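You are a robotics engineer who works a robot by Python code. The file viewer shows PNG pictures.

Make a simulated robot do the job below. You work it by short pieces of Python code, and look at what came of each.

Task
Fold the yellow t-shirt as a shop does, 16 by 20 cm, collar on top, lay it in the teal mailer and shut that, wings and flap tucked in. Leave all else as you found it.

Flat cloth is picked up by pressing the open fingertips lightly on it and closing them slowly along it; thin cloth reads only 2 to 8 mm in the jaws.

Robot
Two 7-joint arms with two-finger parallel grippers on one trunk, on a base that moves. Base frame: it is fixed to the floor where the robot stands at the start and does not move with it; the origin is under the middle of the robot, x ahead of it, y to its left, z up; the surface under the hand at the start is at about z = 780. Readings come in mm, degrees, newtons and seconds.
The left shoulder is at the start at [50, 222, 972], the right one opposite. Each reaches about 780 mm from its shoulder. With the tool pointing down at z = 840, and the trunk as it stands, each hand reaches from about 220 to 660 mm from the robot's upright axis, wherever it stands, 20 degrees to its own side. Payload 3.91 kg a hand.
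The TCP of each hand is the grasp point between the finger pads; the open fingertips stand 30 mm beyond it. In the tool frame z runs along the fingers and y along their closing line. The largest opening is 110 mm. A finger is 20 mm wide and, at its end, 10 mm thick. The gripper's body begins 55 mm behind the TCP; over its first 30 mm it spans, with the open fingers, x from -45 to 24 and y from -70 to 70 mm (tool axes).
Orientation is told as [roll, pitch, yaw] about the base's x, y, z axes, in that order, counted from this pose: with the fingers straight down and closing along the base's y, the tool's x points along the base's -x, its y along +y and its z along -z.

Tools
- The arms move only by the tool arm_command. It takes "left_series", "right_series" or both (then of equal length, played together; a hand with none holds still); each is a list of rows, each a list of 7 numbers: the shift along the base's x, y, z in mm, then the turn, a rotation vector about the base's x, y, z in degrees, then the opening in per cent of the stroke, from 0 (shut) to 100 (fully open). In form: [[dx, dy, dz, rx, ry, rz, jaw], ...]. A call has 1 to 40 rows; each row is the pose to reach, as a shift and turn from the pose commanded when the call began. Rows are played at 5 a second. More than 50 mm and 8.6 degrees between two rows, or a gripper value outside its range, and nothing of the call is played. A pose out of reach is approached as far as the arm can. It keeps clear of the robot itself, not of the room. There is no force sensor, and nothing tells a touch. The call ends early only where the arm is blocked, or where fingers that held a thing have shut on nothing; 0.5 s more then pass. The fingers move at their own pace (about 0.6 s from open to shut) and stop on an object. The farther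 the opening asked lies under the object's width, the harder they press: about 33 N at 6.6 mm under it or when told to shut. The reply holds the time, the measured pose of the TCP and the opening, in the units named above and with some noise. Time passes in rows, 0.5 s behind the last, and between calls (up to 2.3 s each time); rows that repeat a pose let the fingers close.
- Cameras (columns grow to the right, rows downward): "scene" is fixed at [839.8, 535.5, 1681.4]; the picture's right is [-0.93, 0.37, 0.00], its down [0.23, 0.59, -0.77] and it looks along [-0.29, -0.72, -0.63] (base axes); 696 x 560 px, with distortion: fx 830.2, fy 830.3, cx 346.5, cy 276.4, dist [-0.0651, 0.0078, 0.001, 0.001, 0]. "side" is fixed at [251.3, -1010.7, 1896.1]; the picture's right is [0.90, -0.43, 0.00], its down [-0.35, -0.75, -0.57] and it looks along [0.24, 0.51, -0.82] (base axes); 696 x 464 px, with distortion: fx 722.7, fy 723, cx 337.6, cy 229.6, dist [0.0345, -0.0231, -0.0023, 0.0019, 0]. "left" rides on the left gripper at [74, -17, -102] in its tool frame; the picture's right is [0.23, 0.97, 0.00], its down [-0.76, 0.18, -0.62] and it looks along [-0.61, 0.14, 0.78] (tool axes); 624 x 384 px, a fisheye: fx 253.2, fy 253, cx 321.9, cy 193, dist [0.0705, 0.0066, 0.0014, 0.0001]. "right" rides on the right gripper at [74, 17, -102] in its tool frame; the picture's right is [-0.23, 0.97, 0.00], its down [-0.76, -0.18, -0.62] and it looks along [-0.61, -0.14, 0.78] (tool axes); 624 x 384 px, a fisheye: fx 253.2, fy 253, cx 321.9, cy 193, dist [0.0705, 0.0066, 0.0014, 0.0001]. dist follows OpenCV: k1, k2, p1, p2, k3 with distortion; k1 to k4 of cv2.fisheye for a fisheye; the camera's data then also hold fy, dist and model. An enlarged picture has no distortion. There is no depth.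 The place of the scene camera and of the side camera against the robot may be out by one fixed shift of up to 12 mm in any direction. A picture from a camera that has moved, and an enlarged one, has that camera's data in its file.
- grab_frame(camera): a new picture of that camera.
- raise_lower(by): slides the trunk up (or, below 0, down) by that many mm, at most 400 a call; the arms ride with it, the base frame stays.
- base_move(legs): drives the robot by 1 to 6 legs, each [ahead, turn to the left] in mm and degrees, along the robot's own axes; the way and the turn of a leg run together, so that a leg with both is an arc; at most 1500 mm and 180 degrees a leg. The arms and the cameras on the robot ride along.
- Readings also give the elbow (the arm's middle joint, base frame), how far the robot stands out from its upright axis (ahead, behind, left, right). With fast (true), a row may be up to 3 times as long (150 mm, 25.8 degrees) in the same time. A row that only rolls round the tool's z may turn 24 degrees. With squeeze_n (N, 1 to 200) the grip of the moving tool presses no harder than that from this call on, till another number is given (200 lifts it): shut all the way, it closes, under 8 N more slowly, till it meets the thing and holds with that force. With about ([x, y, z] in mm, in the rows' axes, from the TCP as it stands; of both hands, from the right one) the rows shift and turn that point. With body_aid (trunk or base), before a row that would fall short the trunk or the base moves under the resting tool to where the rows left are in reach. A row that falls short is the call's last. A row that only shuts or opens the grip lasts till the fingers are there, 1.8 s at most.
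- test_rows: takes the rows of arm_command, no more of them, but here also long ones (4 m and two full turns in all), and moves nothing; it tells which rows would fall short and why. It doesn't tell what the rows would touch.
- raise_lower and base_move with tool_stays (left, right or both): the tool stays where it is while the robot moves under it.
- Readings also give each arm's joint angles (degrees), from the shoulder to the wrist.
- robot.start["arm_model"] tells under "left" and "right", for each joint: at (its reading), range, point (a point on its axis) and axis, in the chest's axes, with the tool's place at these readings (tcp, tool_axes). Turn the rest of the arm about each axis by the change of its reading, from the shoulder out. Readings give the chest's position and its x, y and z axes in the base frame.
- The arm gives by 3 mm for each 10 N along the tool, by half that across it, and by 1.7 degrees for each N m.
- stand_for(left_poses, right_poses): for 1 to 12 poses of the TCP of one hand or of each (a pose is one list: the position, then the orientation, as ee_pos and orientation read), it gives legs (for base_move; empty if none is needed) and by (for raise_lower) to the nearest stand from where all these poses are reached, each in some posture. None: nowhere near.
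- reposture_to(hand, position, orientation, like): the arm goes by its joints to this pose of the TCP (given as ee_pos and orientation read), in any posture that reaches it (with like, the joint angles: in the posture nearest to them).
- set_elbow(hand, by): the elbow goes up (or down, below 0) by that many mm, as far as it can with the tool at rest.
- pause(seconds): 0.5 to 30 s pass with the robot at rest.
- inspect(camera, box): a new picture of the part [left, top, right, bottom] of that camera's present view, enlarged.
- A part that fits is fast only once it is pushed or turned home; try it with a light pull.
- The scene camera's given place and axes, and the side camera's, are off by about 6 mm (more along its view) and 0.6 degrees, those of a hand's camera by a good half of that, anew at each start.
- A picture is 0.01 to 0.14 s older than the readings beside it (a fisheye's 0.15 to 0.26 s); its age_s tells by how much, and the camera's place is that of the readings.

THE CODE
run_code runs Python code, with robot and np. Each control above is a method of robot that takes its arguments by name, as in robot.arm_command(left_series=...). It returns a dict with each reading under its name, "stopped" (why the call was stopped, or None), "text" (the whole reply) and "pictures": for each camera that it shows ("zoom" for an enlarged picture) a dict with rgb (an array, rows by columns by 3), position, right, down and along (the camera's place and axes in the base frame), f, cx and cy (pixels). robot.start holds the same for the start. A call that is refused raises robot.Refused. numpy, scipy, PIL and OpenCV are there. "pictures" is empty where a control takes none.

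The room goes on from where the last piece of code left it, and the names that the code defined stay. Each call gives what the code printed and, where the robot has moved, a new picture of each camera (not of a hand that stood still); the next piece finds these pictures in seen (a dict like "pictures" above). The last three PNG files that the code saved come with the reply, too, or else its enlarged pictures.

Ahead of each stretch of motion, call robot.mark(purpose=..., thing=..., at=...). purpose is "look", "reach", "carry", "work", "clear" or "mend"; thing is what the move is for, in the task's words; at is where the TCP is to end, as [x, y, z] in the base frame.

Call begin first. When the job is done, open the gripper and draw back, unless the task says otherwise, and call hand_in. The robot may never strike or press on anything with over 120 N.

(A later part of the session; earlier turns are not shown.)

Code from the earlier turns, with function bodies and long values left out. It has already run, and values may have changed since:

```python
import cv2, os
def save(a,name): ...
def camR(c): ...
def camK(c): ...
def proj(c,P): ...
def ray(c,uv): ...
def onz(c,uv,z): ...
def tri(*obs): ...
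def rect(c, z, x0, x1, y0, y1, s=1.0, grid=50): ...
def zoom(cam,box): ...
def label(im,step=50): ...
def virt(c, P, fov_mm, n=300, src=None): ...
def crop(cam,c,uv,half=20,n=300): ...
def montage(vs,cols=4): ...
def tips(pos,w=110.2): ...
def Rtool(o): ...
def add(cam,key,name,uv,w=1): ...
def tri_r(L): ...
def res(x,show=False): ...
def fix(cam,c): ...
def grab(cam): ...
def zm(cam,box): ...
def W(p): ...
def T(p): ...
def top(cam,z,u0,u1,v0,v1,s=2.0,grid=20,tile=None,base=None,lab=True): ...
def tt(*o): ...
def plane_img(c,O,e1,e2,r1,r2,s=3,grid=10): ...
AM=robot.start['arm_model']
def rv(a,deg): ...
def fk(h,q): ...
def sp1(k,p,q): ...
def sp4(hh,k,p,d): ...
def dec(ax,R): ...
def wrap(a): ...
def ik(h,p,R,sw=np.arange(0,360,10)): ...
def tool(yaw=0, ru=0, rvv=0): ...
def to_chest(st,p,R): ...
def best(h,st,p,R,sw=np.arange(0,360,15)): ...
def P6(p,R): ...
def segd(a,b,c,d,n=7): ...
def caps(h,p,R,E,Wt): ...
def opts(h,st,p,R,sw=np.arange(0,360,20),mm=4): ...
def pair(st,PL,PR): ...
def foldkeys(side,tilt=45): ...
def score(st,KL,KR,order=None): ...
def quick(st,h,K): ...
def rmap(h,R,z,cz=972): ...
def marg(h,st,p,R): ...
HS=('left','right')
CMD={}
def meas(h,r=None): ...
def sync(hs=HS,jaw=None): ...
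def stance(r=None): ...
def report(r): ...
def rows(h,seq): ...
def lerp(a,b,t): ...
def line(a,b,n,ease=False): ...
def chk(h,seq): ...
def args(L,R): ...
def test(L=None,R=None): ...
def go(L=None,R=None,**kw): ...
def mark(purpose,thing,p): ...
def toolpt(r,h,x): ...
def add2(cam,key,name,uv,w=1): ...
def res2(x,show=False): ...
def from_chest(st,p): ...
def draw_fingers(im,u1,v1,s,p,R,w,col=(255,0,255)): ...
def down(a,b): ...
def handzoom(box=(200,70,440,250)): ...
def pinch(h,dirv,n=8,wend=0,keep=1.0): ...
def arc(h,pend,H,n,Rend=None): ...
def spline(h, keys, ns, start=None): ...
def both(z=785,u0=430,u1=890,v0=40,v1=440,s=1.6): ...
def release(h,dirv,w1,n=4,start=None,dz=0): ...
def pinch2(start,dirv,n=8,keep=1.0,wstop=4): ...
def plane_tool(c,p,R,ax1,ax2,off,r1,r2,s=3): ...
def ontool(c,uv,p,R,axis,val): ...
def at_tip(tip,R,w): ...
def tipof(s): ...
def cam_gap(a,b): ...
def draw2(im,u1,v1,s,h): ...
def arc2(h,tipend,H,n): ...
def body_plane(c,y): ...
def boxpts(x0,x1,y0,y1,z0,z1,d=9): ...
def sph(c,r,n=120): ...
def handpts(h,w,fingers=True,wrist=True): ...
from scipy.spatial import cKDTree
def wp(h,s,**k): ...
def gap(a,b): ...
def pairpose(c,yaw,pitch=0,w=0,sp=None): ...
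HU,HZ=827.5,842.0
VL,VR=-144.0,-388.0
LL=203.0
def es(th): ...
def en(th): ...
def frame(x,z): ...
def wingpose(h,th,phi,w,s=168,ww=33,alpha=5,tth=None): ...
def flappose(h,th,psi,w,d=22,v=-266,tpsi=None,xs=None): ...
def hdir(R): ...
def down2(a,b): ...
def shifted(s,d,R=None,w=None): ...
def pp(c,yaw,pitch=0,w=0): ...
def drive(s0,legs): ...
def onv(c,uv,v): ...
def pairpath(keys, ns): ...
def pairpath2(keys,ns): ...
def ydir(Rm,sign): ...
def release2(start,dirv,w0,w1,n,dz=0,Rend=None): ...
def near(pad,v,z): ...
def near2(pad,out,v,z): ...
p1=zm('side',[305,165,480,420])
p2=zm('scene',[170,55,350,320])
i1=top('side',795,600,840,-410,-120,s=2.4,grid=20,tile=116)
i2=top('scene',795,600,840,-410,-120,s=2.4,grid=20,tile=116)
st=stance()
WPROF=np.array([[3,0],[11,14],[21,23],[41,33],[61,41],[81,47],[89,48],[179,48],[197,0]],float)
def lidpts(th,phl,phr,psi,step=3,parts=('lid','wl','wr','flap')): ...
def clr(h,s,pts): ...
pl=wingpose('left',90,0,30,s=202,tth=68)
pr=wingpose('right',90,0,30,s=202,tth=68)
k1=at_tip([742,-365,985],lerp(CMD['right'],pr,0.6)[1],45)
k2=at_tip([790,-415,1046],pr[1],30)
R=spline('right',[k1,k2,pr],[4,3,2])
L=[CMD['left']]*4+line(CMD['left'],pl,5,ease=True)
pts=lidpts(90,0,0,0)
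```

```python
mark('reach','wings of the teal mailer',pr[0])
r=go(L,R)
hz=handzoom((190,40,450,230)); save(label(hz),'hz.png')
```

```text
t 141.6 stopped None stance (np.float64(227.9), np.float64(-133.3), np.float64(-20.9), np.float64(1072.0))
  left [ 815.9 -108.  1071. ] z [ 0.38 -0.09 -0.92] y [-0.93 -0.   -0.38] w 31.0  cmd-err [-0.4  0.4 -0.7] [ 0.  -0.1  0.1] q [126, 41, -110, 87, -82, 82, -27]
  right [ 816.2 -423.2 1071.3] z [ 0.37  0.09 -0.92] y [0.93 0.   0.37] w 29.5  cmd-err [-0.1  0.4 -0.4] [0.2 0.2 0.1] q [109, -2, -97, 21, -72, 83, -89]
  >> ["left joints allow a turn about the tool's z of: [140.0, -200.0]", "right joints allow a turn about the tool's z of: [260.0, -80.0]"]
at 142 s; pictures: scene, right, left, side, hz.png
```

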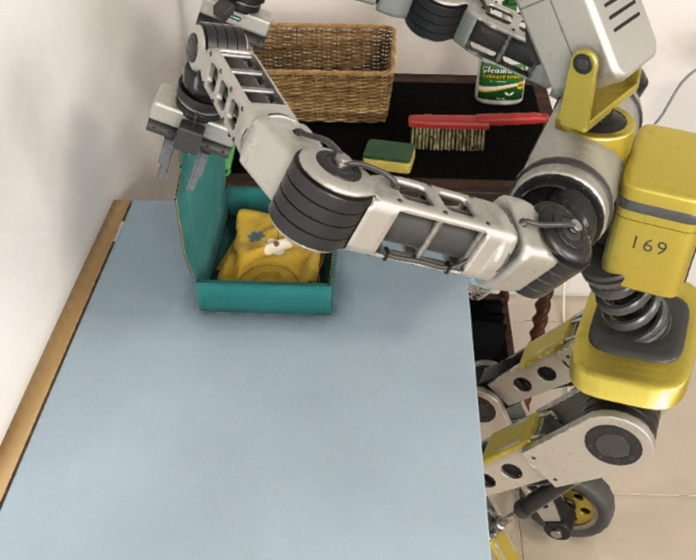

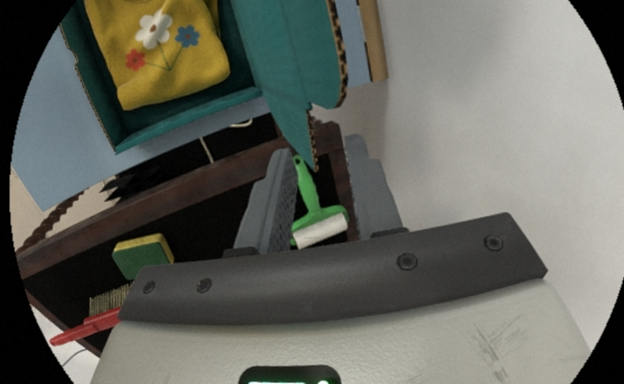

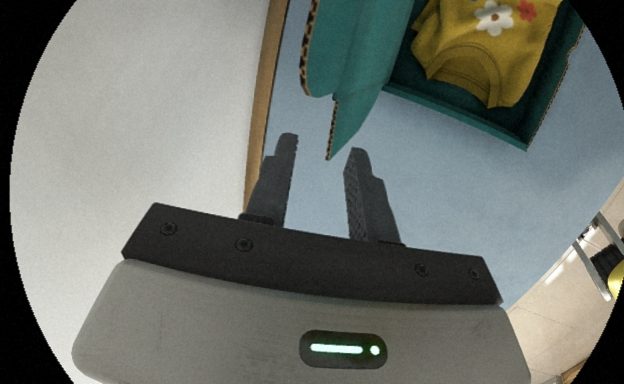

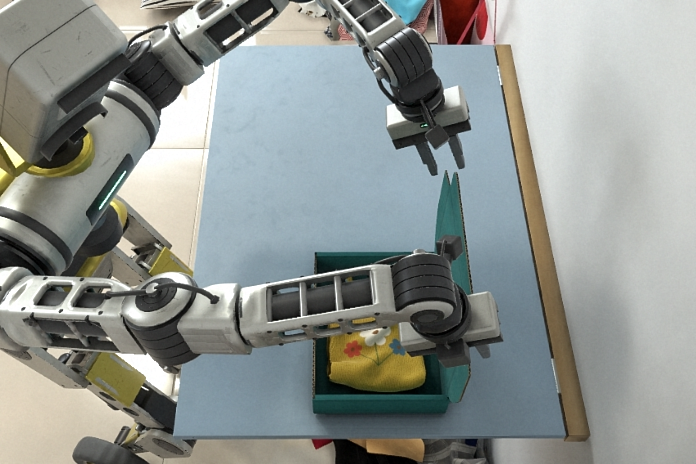

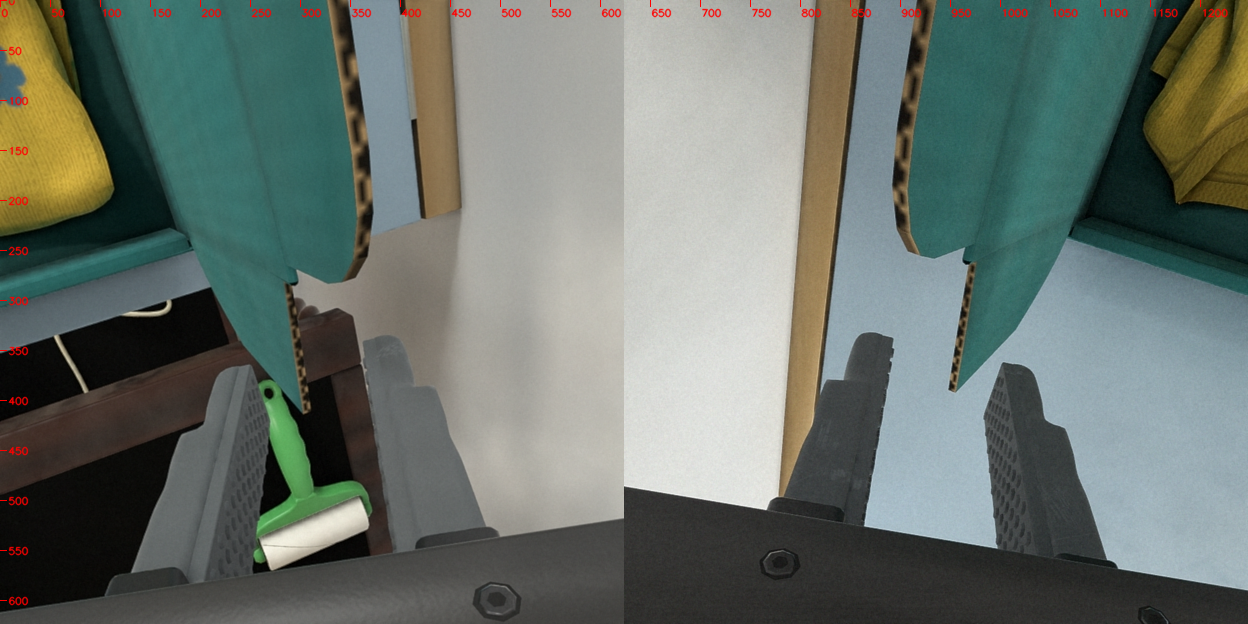

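```python
def lidlines(th,phl,phr,psi,off=0):
    O=np.array([HU,0,HZ]); Y=np.array([0,1,0]); out=[]
    out.append(np.array([O+VL*Y,O+VL*Y+LL*es(th),O+VR*Y+LL*es(th),O+VR*Y,O+VL*Y]))
    for sg,V0,ph in ((1,VL,phl),(-1,VR,phr)):
        f=np.radians(ph); out.append(O+V0*Y+WPROF[:,:1]*es(th)+WPROF[:,1:]*(np.cos(f)*sg*Y+np.sin(f)*en(th)))
    p=np.radians(psi); e=np.cos(p)*es(th)+np.sin(p)*en(th)
    out.append(np.array([O+LL*es(th)+v*Y+d*e for v,d in ((-150,0),(-150,30),(-156,45),(-171,51),(-361,51),(-376,45),(-382,30),(-382,0))]))
    return out
BOXL=[np.array([[621.5,-141,842],[824.5,-141,842],[824.5,-393,842],[621.5,-393,842],[621.5,-141,842]]),np.array([[618.5,-133,842],[829,-133,842],[829,-401,842],[618.5,-401,842],[618.5,-133,842]])]
def over(c,lines,col=(255,0,0),im=None):
    im=np.ascontiguousarray(c['rgb']).copy() if im is None else im
    for l in lines:
        P=np.vstack([np.linspace(l[i],l[i+1],20) for i in range(len(l)-1)]); Pw=W(P)
        ok=((Pw-np.array(c['position']))@np.array(c['along']))>15; q=proj(c,Pw)
        for i in range(len(q)-1):
            if ok[i] and ok[i+1] and np.abs(q[i:i+2]).max()<3000: cv2.line(im,tuple((q[i]*16).astype(int).tolist()),tuple((q[i+1]*16).astype(int).tolist()),col,1,cv2.LINE_AA,4)
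    return im
zr=zm('right',(190,40,450,230)); zl=zm('left',(190,40,450,230))
save(np.hstack([over(c,lidlines(90,0,0,0)+BOXL) for c in (zr,zl)]),'ov.png')
for c,pp in ((zr,[(307,412),(289,285)]),(zl,[(953-624,390),(971-624,263)])):
    for uv,z in zip(pp,(1021,1039)): print(T(onz(c,uv,z)).round(1), T(onz(c,uv,z+3)).round(1))
```

```text
[ 828.3 -440.9 1021. ] [ 827.6 -439.3 1024. ]
[ 828.2 -394.1 1039. ] [ 827.4 -393.4 1042. ]
[ 829.3  -97.9 1021. ] [ 828.6  -99.4 1024. ]
[ 829.9 -144.2 1039. ] [ 829.1 -144.9 1042. ]
at 142 s; pictures: ov.png
```

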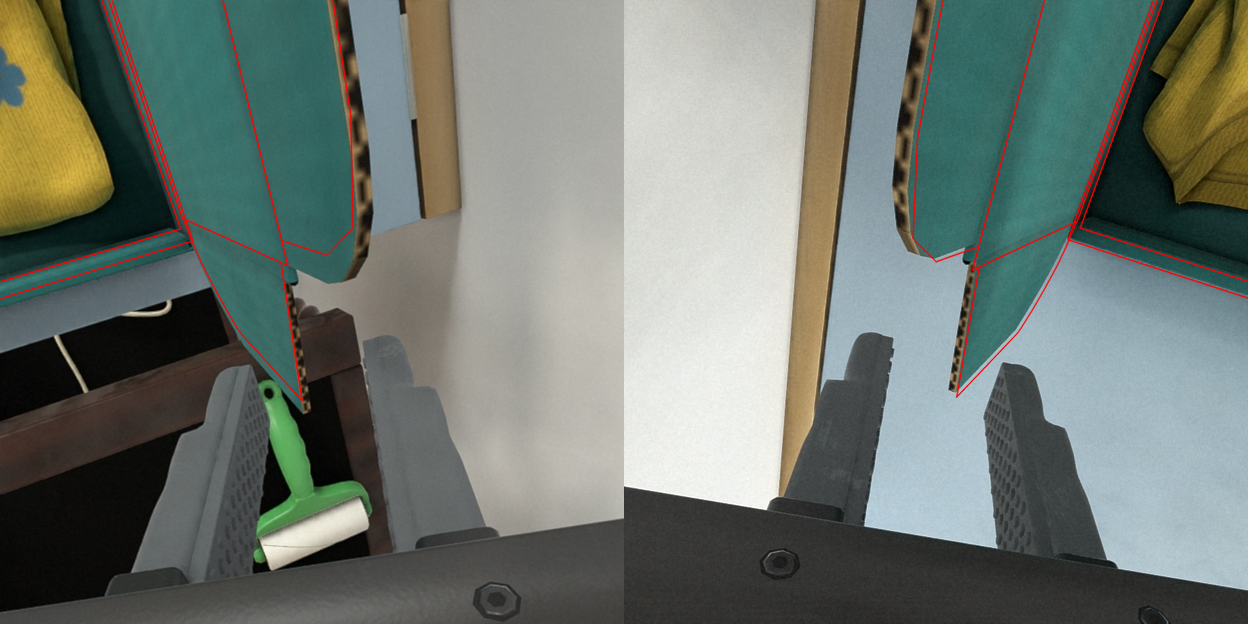

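```python
def crop(c,box,k=4):
    x0,y0,x1,y1=box; im=cv2.resize(np.ascontiguousarray(c['rgb'][y0:y1,x0:x1]),None,fx=k,fy=k,interpolation=cv2.INTER_CUBIC)
    for x in range((x0//10+1)*10,x1,10):
        cv2.line(im,(int((x-x0+.5)*k),0),(int((x-x0+.5)*k),5),(255,0,0),1)
        if x%20==0: cv2.putText(im,str(x),(int((x-x0)*k)-8,16),0,0.35,(255,0,0),1,cv2.LINE_AA)
    for y in range((y0//10+1)*10,y1,10):
        cv2.line(im,(0,int((y-y0+.5)*k)),(5,int((y-y0+.5)*k)),(255,0,0),1)
        if y%20==0: cv2.putText(im,str(y),(7,int((y-y0)*k)+5),0,0.35,(255,0,0),1,cv2.LINE_AA)
    return im
save(np.hstack([crop(zr,(250,220,390,430),3),crop(zl,(250,200,390,410),3)]),'c1.png')
save(np.hstack([crop(p1,(425,0,525,130),4),crop(p1,(430,270,530,400),4),crop(p2,(140,210,240,340),4)]),'c2.png')
```

```text
at 142 s; pictures: c1.png, c2.png
```

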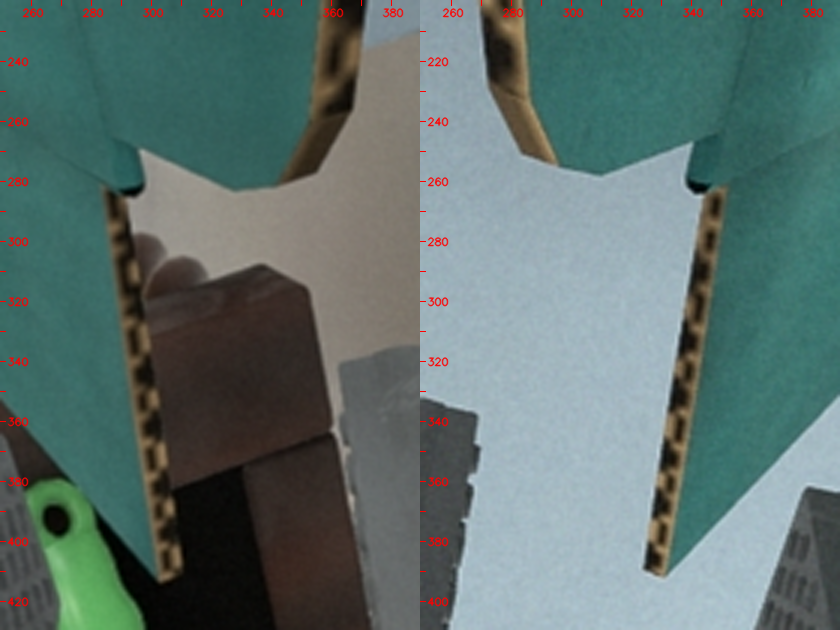

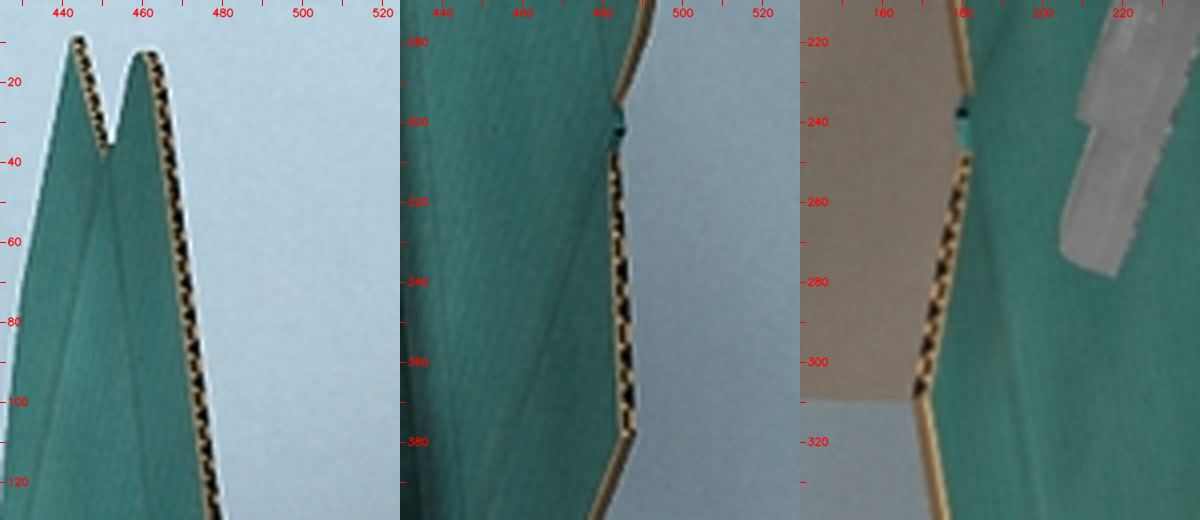

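```python
print('L outer',tt((zl,(327.5,390.5)),(p1,(443.6,8.8)),(p2,(169.8,308.5))), tt((p1,(443.6,8.8)),(p2,(169.8,308.5))),tt((zl,(327.5,390.5)),(p1,(443.6,8.8))))
print('L root',tt((zl,(347.8,262.5)),(p1,(450.8,38.5)),(p2,(181,247.5))),tt((p1,(450.8,38.5)),(p2,(181,247.5))),tt((zl,(347.8,262.5)),(p1,(450.8,38.5))))
print('R outer',tt((zr,(305.8,412)),(p1,(486.7,378))))
print('R root',tt((zr,(287,282.5)),(p1,(483,307.5))))
print('R flap root',tt((zr,(291,267)),(p1,(484,296))))
print('L flap root',tt((zl,(344.5,245)),(p2,(181,233.5))))
```

```text
L outer (array([ 829.3,  -96.4, 1022.2]), [1.6, 1.7, 0.7]) (array([ 828.9,  -94.9, 1022.8]), [0.6, 0.6]) (array([ 826.4, -103.8, 1033.8]), [0.3, 0.3])
L root (array([ 829.1, -142.8, 1040.1]), [1.9, 1.9, 1.0]) (array([ 828.8, -140.9, 1040.4]), [0.7, 0.7]) (array([ 827.1, -146.2, 1047.2]), [0.4, 0.4])
R outer (array([ 828. , -438.1, 1026.2]), [1.3, 1.3])
R root (array([ 827.3, -391.8, 1045.5]), [1.1, 1.1])
R flap root (array([ 827.1, -386.7, 1053.8]), [1.2, 1.2])
L flap root (array([ 830.2, -149.6, 1045.8]), [0.4, 0.4])
at 142 s; pictures: none, as the robot has not moved
```

```python
HU=828.3; VL=-143.5; VR=-390.5; LL=205; HZ=843
S={}
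for h in HS:
    S[h]=[wingpose(h,90,0,30,s=193,tth=68),wingpose(h,90,0,26,s=181,tth=68),wingpose(h,89,0,22,s=173,tth=68),wingpose(h,85.5,0,17,s=172,tth=68.3),wingpose(h,81,0,13,s=172,tth=68.6),wingpose(h,76,0,9.5,s=172,tth=69),wingpose(h,72,0,6,s=172,tth=69.5),wingpose(h,70,0,6,s=172)]
test(S['left'],S['right'])
if robot.test_rows(**args(S['left'],S['right']))['text'].startswith('every'):
    mark('work','lid of the teal mailer, by its wings',S['right'][-1][0])
    r=go(S['left'],S['right'])
    zr=zm('right',(170,10,470,230)); zl=zm('left',(170,10,470,230))
    save(np.hstack([over(c,lidlines(70,0,0,0)+BOXL) for c in (zr,zl)]),'ov.png')
    save(np.hstack([over(c,lidlines(70,0,0,0)+BOXL)[:460] for c in (zm('side',[300,150,500,420]),zm('scene',[170,130,350,320]))]),'ov2.png')
```

```text
left 8 max step [14.8  0.5]
right 8 max step [14.8  0.5]
every row is in reach
t 143.7 stopped None stance (np.float64(227.9), np.float64(-133.3), np.float64(-20.9), np.float64(1072.0))
  left [ 759.2 -107.6 1032.6] z [ 0.34 -0.09 -0.94] y [-0.94 -0.   -0.34] w 6.5  cmd-err [-0.   0.3 -0.1] [0.  0.2 0.2] q [125, 46, -110, 103, -83, 81, -16]
  right [ 759.4 -426.1 1032.9] z [ 0.34  0.09 -0.93] y [ 0.94 -0.    0.35] w 5.8  cmd-err [0.2 0.  0.2] [ 0.1 -0.2 -0.1] q [110, 19, -99, 61, -75, 77, -69]
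  >> ["left joints allow a turn about the tool's z of: [150.0, -190.0]", "right joints allow a turn about the tool's z of: [260.0, -100.0]"]
at 144 s; pictures: scene, right, left, side, ov.png, ov2.png
```

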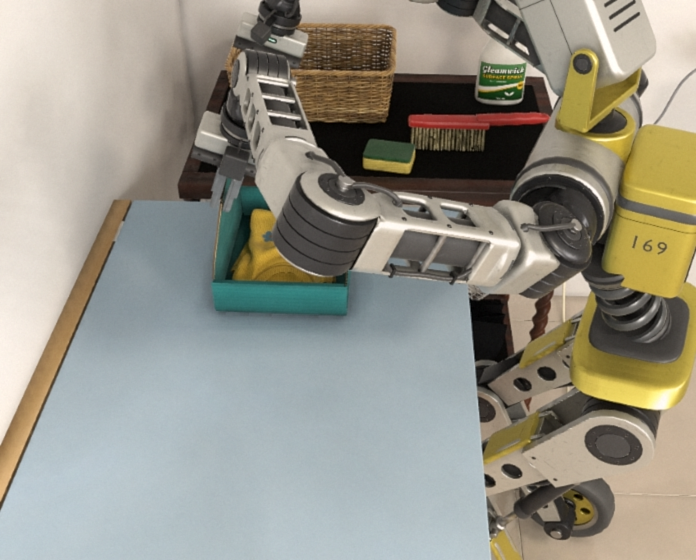

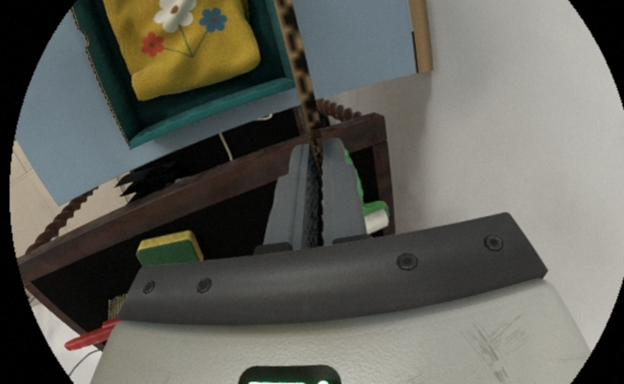

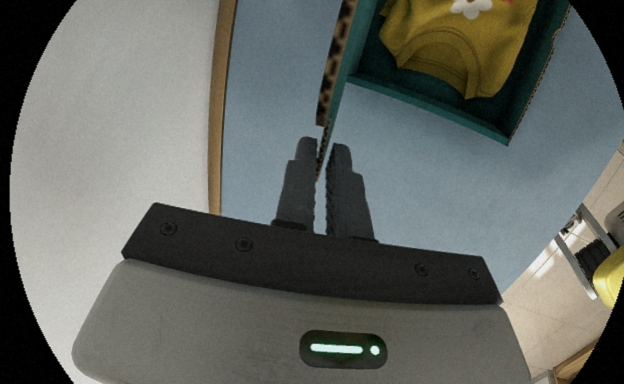

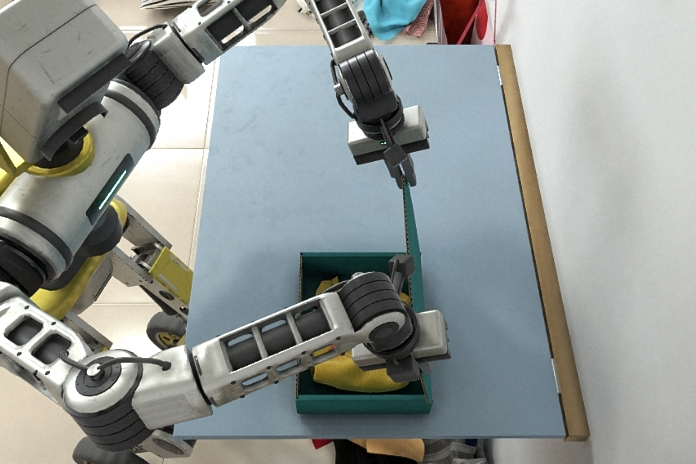

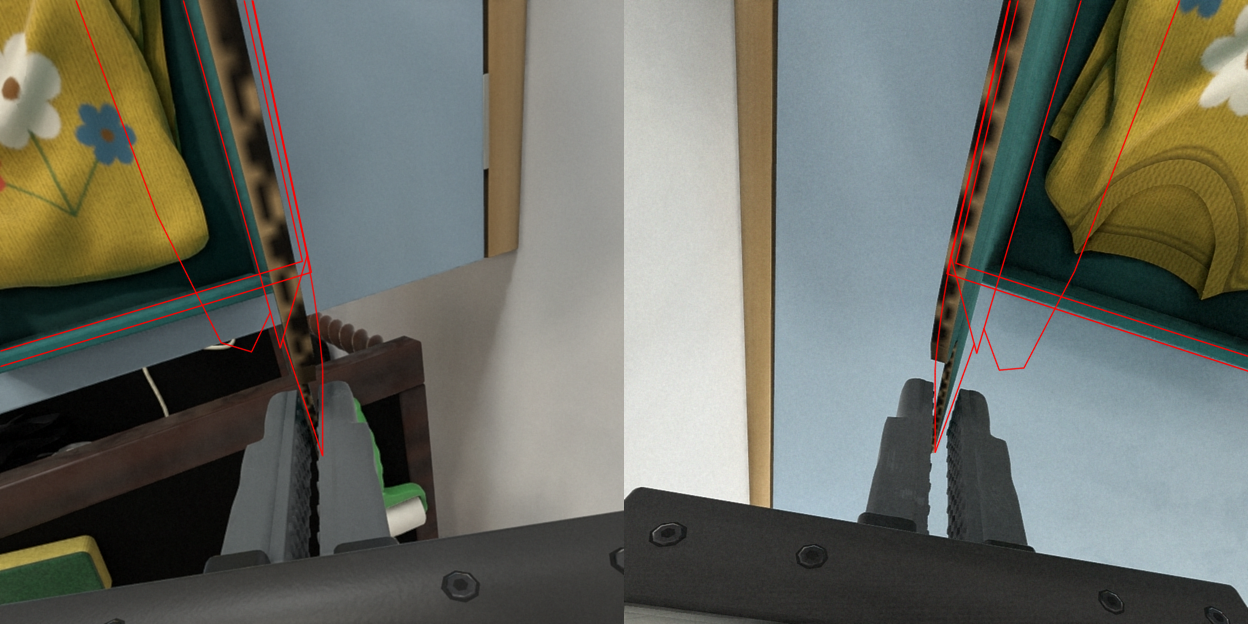

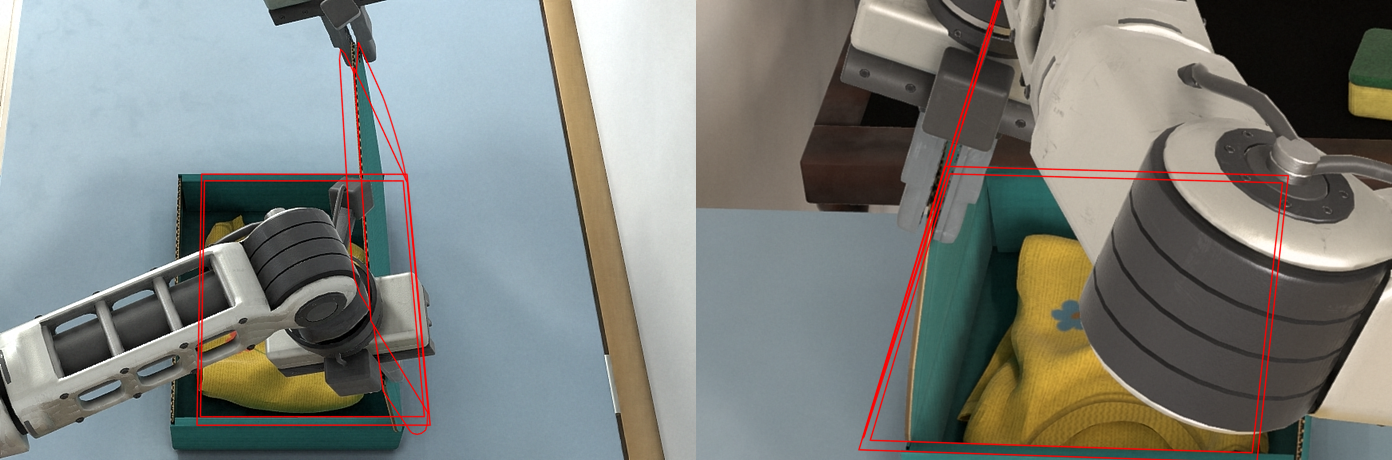

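```python
s1=zm('side',[285,235,445,425]); s2=zm('scene',[195,170,365,325])
save(np.hstack([label(s1['rgb'])[:464],np.zeros((464,5,3),np.uint8)]),'s1.png'); save(label(s2['rgb']),'s2.png')
print(s1['rgb'].shape,s2['rgb'].shape)
def boxl(du=0,dv=0,yaw=0):
    C=np.array([723.75,-267,0]); Q=rv([0,0,1],yaw)
    ls=BOXL+[np.array([[618.5,-133,842],[618.5,-133,780.7],[829,-133,780.7],[829,-133,842]]),np.array([[618.5,-401,842],[618.5,-401,780.7],[829,-401,780.7],[829,-401,842]])]
    return [(l-C)@Q.T+C+[du,dv,0] for l in ls]
HU0=828.3
HU=HU0-27
save(np.hstack([over(s1,boxl(-27)+lidlines(79.5,0,0,0)),over(s2,boxl(-27)+lidlines(79.5,0,0,0))[:464]]),'s1.png')
save(np.hstack([over(c,lidlines(79.5,0,0,0)+boxl(-27)[:2]) for c in (zr,zl)]),'ov.png')
```

```text
Traceback (most recent call last):
  File "code93", line 2, in <module>
    save(np.hstack([label(s1['rgb'])[:464],np.zeros((464,5,3),np.uint8)]),'s1.png'); save(label(s2['rgb']),'s2.png')
         ~~~~~~~~~^^^^^^^^^^^^^^^^^^^^^^^^^^^^^^^^^^^^^^^^^^^^^^^^^^^^^^^
ValueError: all the input array dimensions except for the concatenation axis must match exactly, but along dimension 0, the array at index 0 has size 460 and the array at index 1 has size 464
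at 144 s; pictures: 690_zoom.png, 691_zoom.png
```

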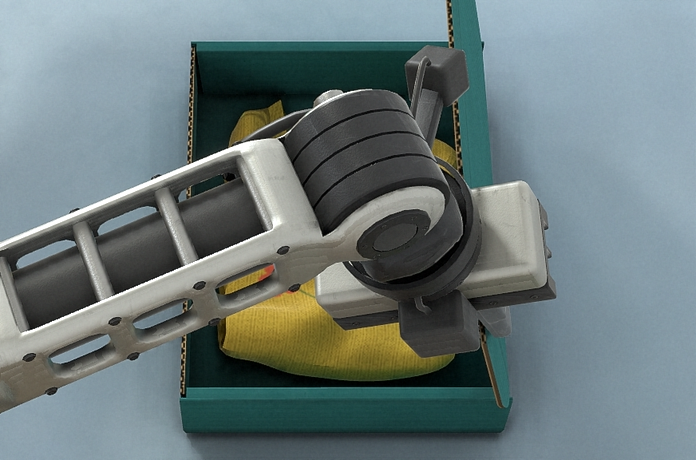

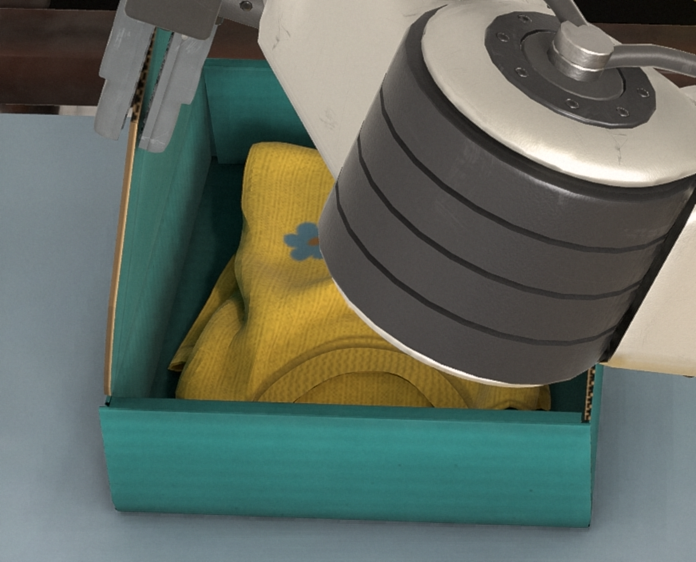

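```python
def boxl(du=0,dv=0,yaw=0):
    C=np.array([723.75,-267,0]); Q=rv([0,0,1],yaw)
    ls=BOXL+[np.array([[618.5,-133,842],[618.5,-133,780.7],[829,-133,780.7],[829,-133,842]]),np.array([[618.5,-401,842],[618.5,-401,780.7],[829,-401,780.7],[829,-401,842]])]
    return [(l-C)@Q.T+C+[du,dv,0] for l in ls]
def hs(ims):
    H=max(i.shape[0] for i in ims); return np.hstack([np.pad(i,((0,H-i.shape[0]),(0,3),(0,0))) for i in ims])
HU0=828.3
HU=HU0-27
save(hs([over(s1,boxl(-27)+lidlines(79.5,0,0,0)),over(s2,boxl(-27)+lidlines(79.5,0,0,0))]),'s1.png')
save(hs([over(c,lidlines(79.5,0,0,0)+boxl(-27)[:2]) for c in (zr,zl)]),'ov.png')
# corners, now and before
for nm,c,uv in (('FL now',s1,(190.5,42)),('FR now',s1,(180,398)),('FL old',p1,(207,157)),('FR old',p1,(204,422)),('BL now',s2,(100,408)),('FL now',s2,(590,422)),('BL old',p2,(214,484)),('FL old',p2,(500,490))):
    print(nm,T(onz(c,uv,842)).round(1))
```

```text
FL now [ 594.6 -133.7  842. ]
FR now [ 594.9 -400.9  842. ]
FL old [ 619.5 -133.2  842. ]
FR old [ 621.  -400.4  842. ]
BL now [ 805.9 -132.7  842. ]
FL now [ 595.4 -134.   842. ]
BL old [ 829.8 -130.   842. ]
FL old [ 618.8 -133.8  842. ]
at 144 s; pictures: s1.png, ov.png
```

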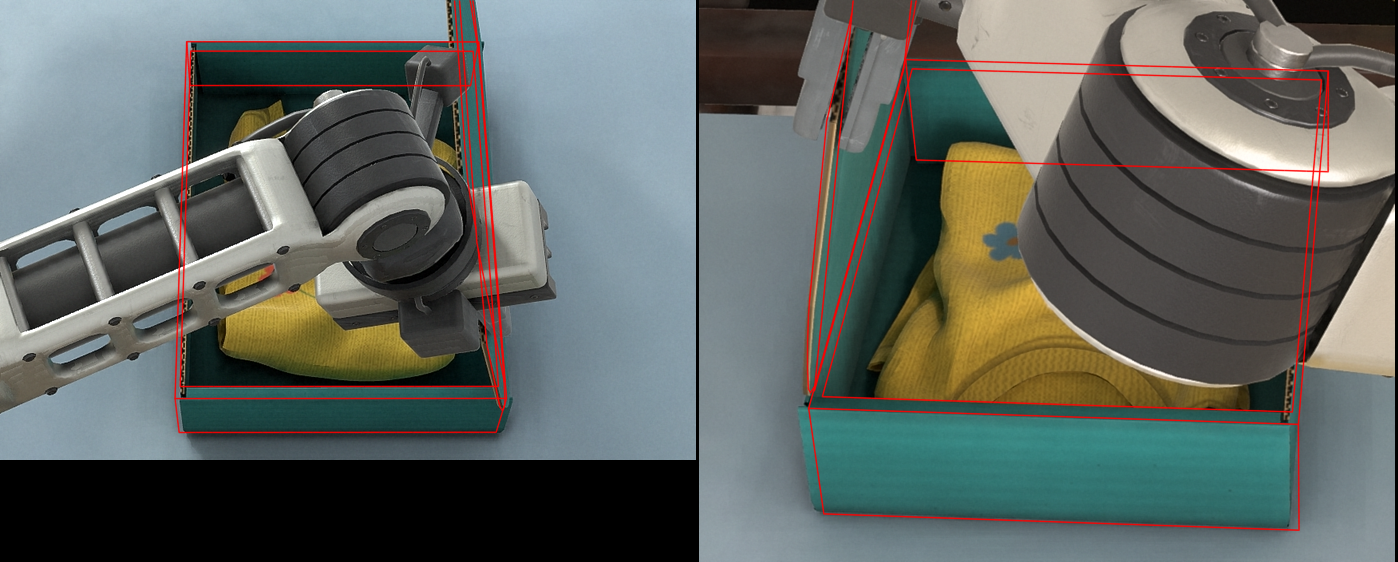

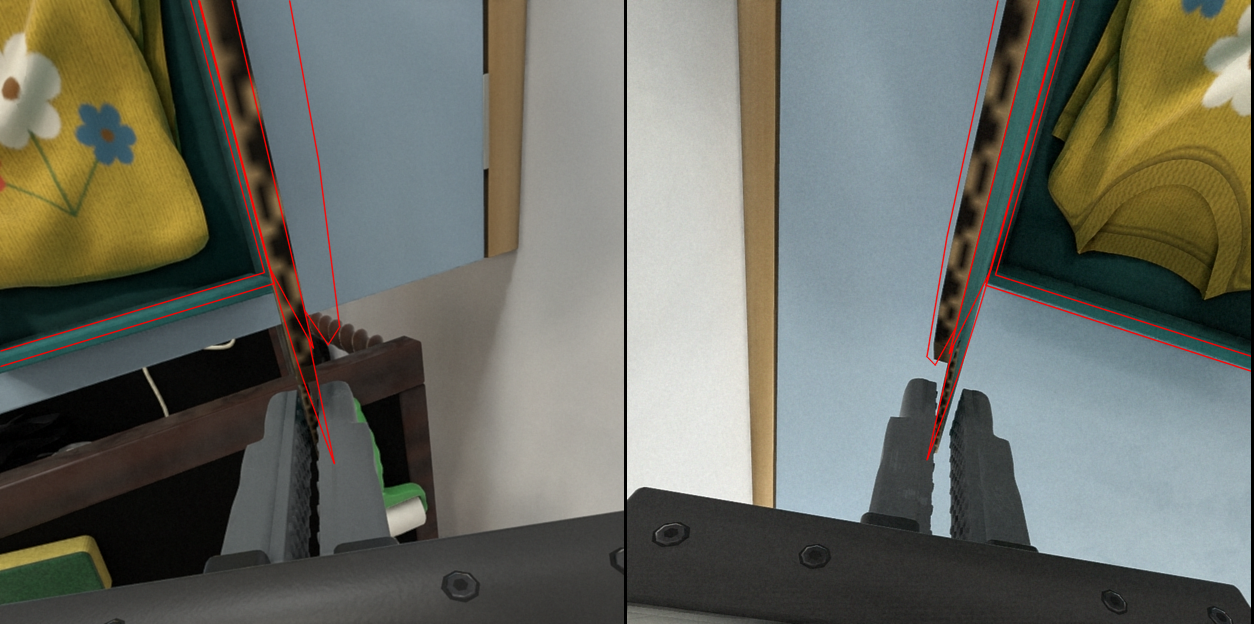

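```python
HU=803.8
S={h:line(CMD[h],wingpose(h,78,0,6,s=169,alpha=8),2) for h in HS}
t=robot.test_rows(**args(S['left'],S['right']))['text']; print(t,[chk(h,S[h]) for h in HS])
if t.startswith('every'):
    mark('mend','teal mailer, which slid as its lid was drawn',S['right'][-1][0])
    r=go(S['left'],S['right'])
    zr=zm('right',(170,10,470,230)); zl=zm('left',(170,10,470,230))
    save(hs([over(c,lidlines(78,0,0,0)+boxl(-24.5)[:2]) for c in (zr,zl)]),'ov.png')
    s1=zm('side',[285,235,445,425]); s2=zm('scene',[195,170,365,325])
    save(hs([over(s1,boxl(-24.5)+lidlines(78,0,0,0)),over(s2,boxl(-24.5)+lidlines(78,0,0,0))]),'s1.png')
```

```text
every row is in reach [array([2.9, 4.3]), array([2.9, 4.3])]
t 144.5 stopped None stance (np.float64(228.0), np.float64(-133.2), np.float64(-20.9), np.float64(1072.0))
  left [ 762.1 -106.2 1037.3] z [ 0.21 -0.14 -0.97] y [-0.98 -0.   -0.21] w 6.5  cmd-err [-0.4  0.1 -0.1] [-0.2 -0.1  0.2] q [124, 46, -108, 96, -74, 82, -22]
  right [ 762.4 -427.5 1037.5] z [ 0.2   0.14 -0.97] y [0.98 0.   0.21] w 5.4  cmd-err [-0.1  0.2  0.1] [0.3 0.1 0.2] q [108, 11, -97, 44, -69, 87, -78]
  >> ["left joints allow a turn about the tool's z of: [150.0, -200.0]", "right joints allow a turn about the tool's z of: [260.0, -90.0]"]
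at 145 s; pictures: scene, right, left, side, ov.png, s1.png
```

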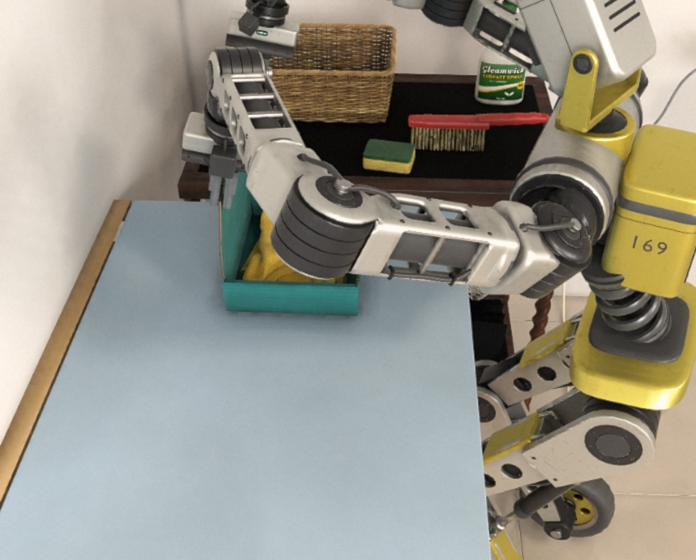

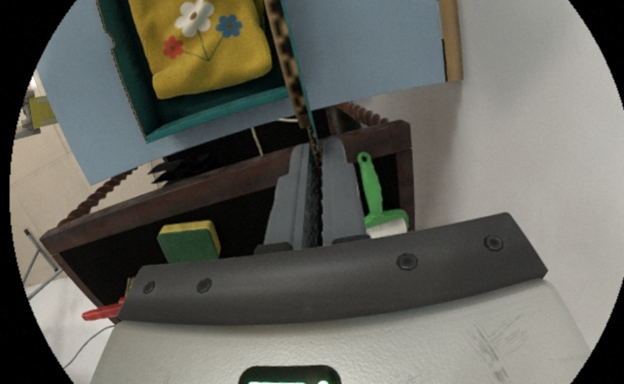

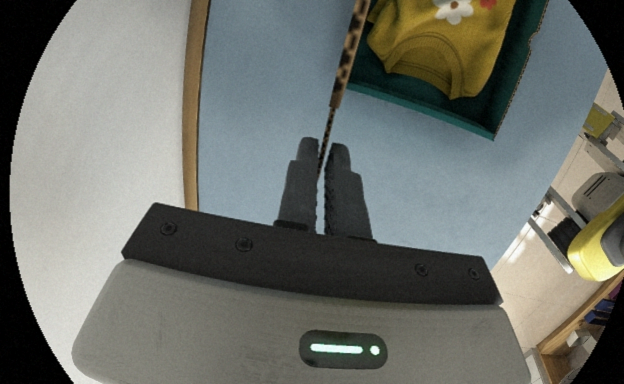

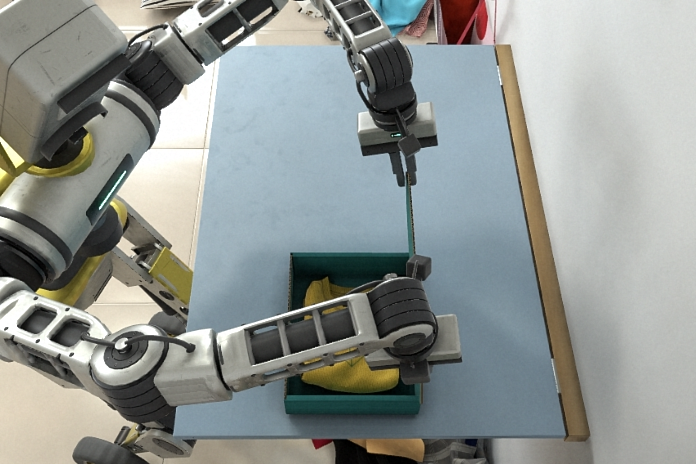

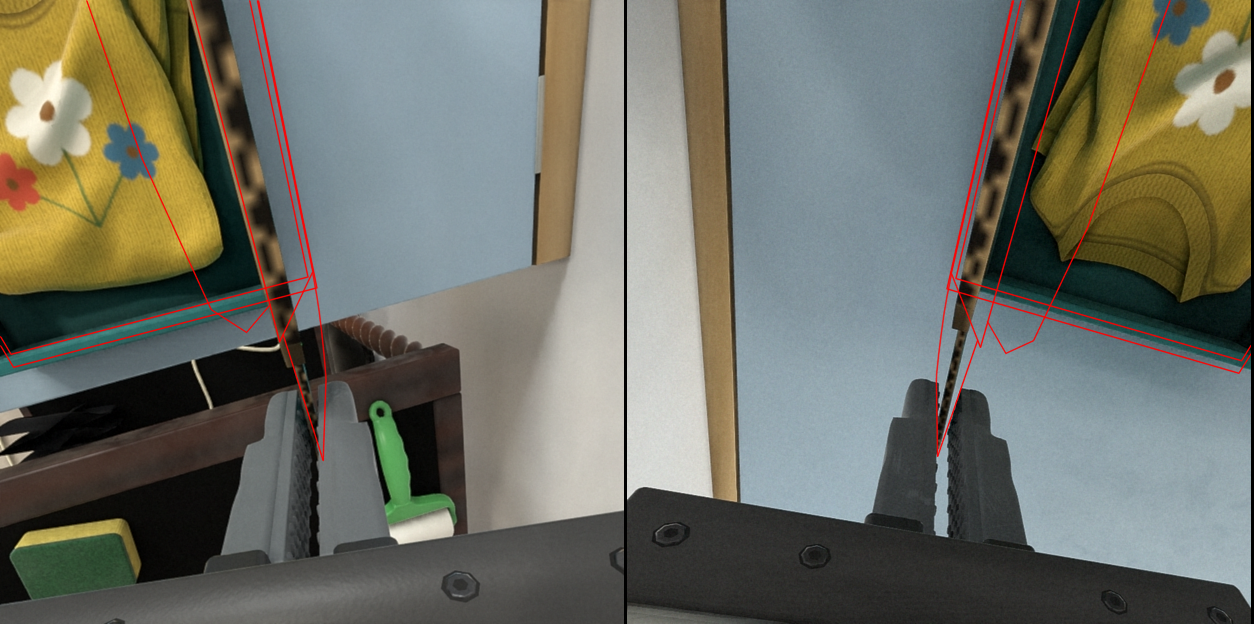

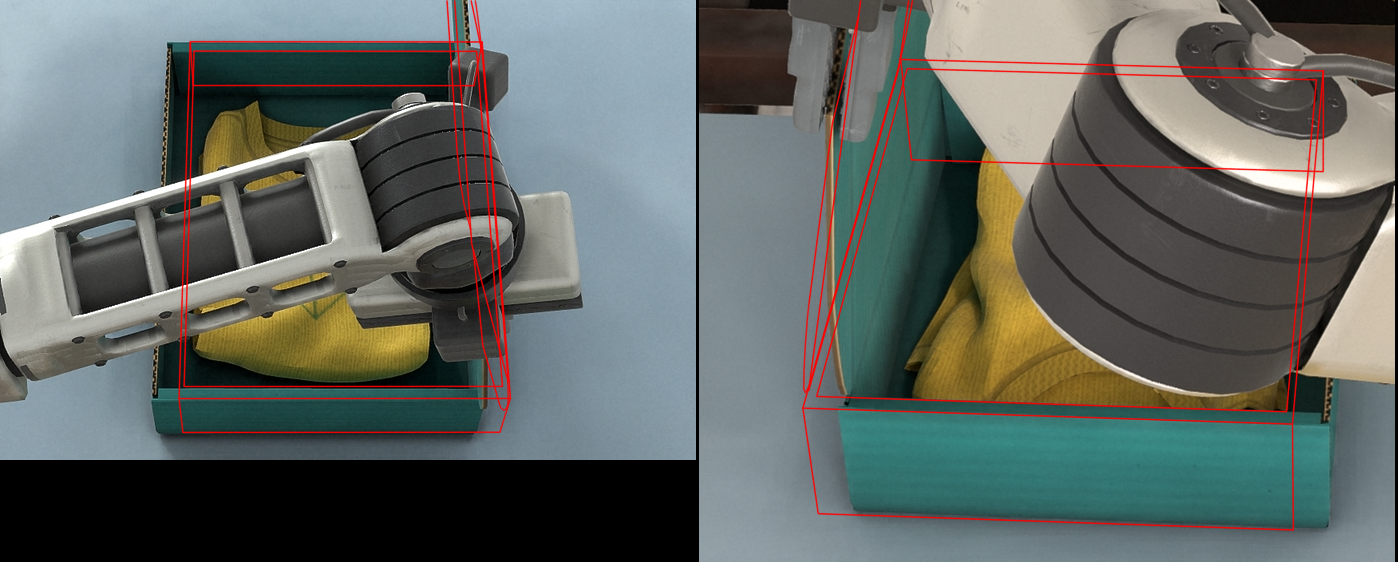

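```python
for nm,c,uv in (('FL now',s1,(166.5,43)),('FR now',s1,(152,400)),('BL now',s2,(140,408)),('FL now',s2,(630,424))):
    print(nm,T(onz(c,uv,842)).round(1))
S={}
for h in HS:
    HU=803.8; q=[wingpose(h,78,0,3,s=167.5,alpha=8),wingpose(h,78,0,0,s=166.3,alpha=8)]
    for f in (0.15,0.45,0.8,1):
        HU=803.8+f*(HU0-803.8); q.append(wingpose(h,78-2*f,0,0,s=166.3,alpha=8))
    S[h]=q
t=robot.test_rows(**args(S['left'],S['right']))['text']; print(t,[chk(h,S[h]) for h in HS])
def look(th,phl,phr,psi,du=0,dv=0,yaw=0,hb=(170,10,470,230),hands=('right','left')):
    global zr,zl,s1,s2
    if hands:
        zz=[zm(h,hb) for h in hands]; zr=zz[0]; zl=zz[-1]
        save(hs([over(c,lidlines(th,phl,phr,psi)+boxl(du,dv,yaw)[:2]) for c in zz]),'ov.png')
    s1=zm('side',[285,200,465,425]); s2=zm('scene',[185,140,365,325])
    save(hs([over(c,boxl(du,dv,yaw)+lidlines(th,phl,phr,psi)) for c in (s1,s2)]),'s1.png')
if t.startswith('every'):
    mark('mend','teal mailer, back to its place',S['right'][-1][0])
    r=go(S['left'],S['right'])
    look(76,0,0,0)
```

```text
FL now [ 577.3 -134.6  842. ]
FR now [ 577.2 -402.2  842. ]
BL now [ 788.8 -133.6  842. ]
FL now [ 578.3 -133.6  842. ]
every row is in reach [array([6.3, 0.7]), array([6.3, 0.7])]
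t 146.2 stopped None stance (np.float64(227.7), np.float64(-133.2), np.float64(-20.9), np.float64(1072.0))
  left [ 780.7 -106.2 1033.3] z [ 0.23 -0.14 -0.96] y [-0.97 -0.   -0.24] w 1.8  cmd-err [-0.2  0.1  0.1] [-0.1  0.3  0. ] q [123, 46, -109, 93, -76, 81, -25]
  right [ 780.5 -427.5 1033.5] z [ 0.23  0.14 -0.96] y [0.97 0.   0.23] w 2.2  cmd-err [-0.4  0.2  0.3] [0.2 0.4 0.1] q [107, 8, -97, 37, -70, 86, -82]
  >> ["left joints allow a turn about the tool's z of: [150.0, -200.0]", "right joints allow a turn about the tool's z of: [260.0, -90.0]"]
at 146 s; pictures: scene, right, left, side, ov.png, s1.png
```

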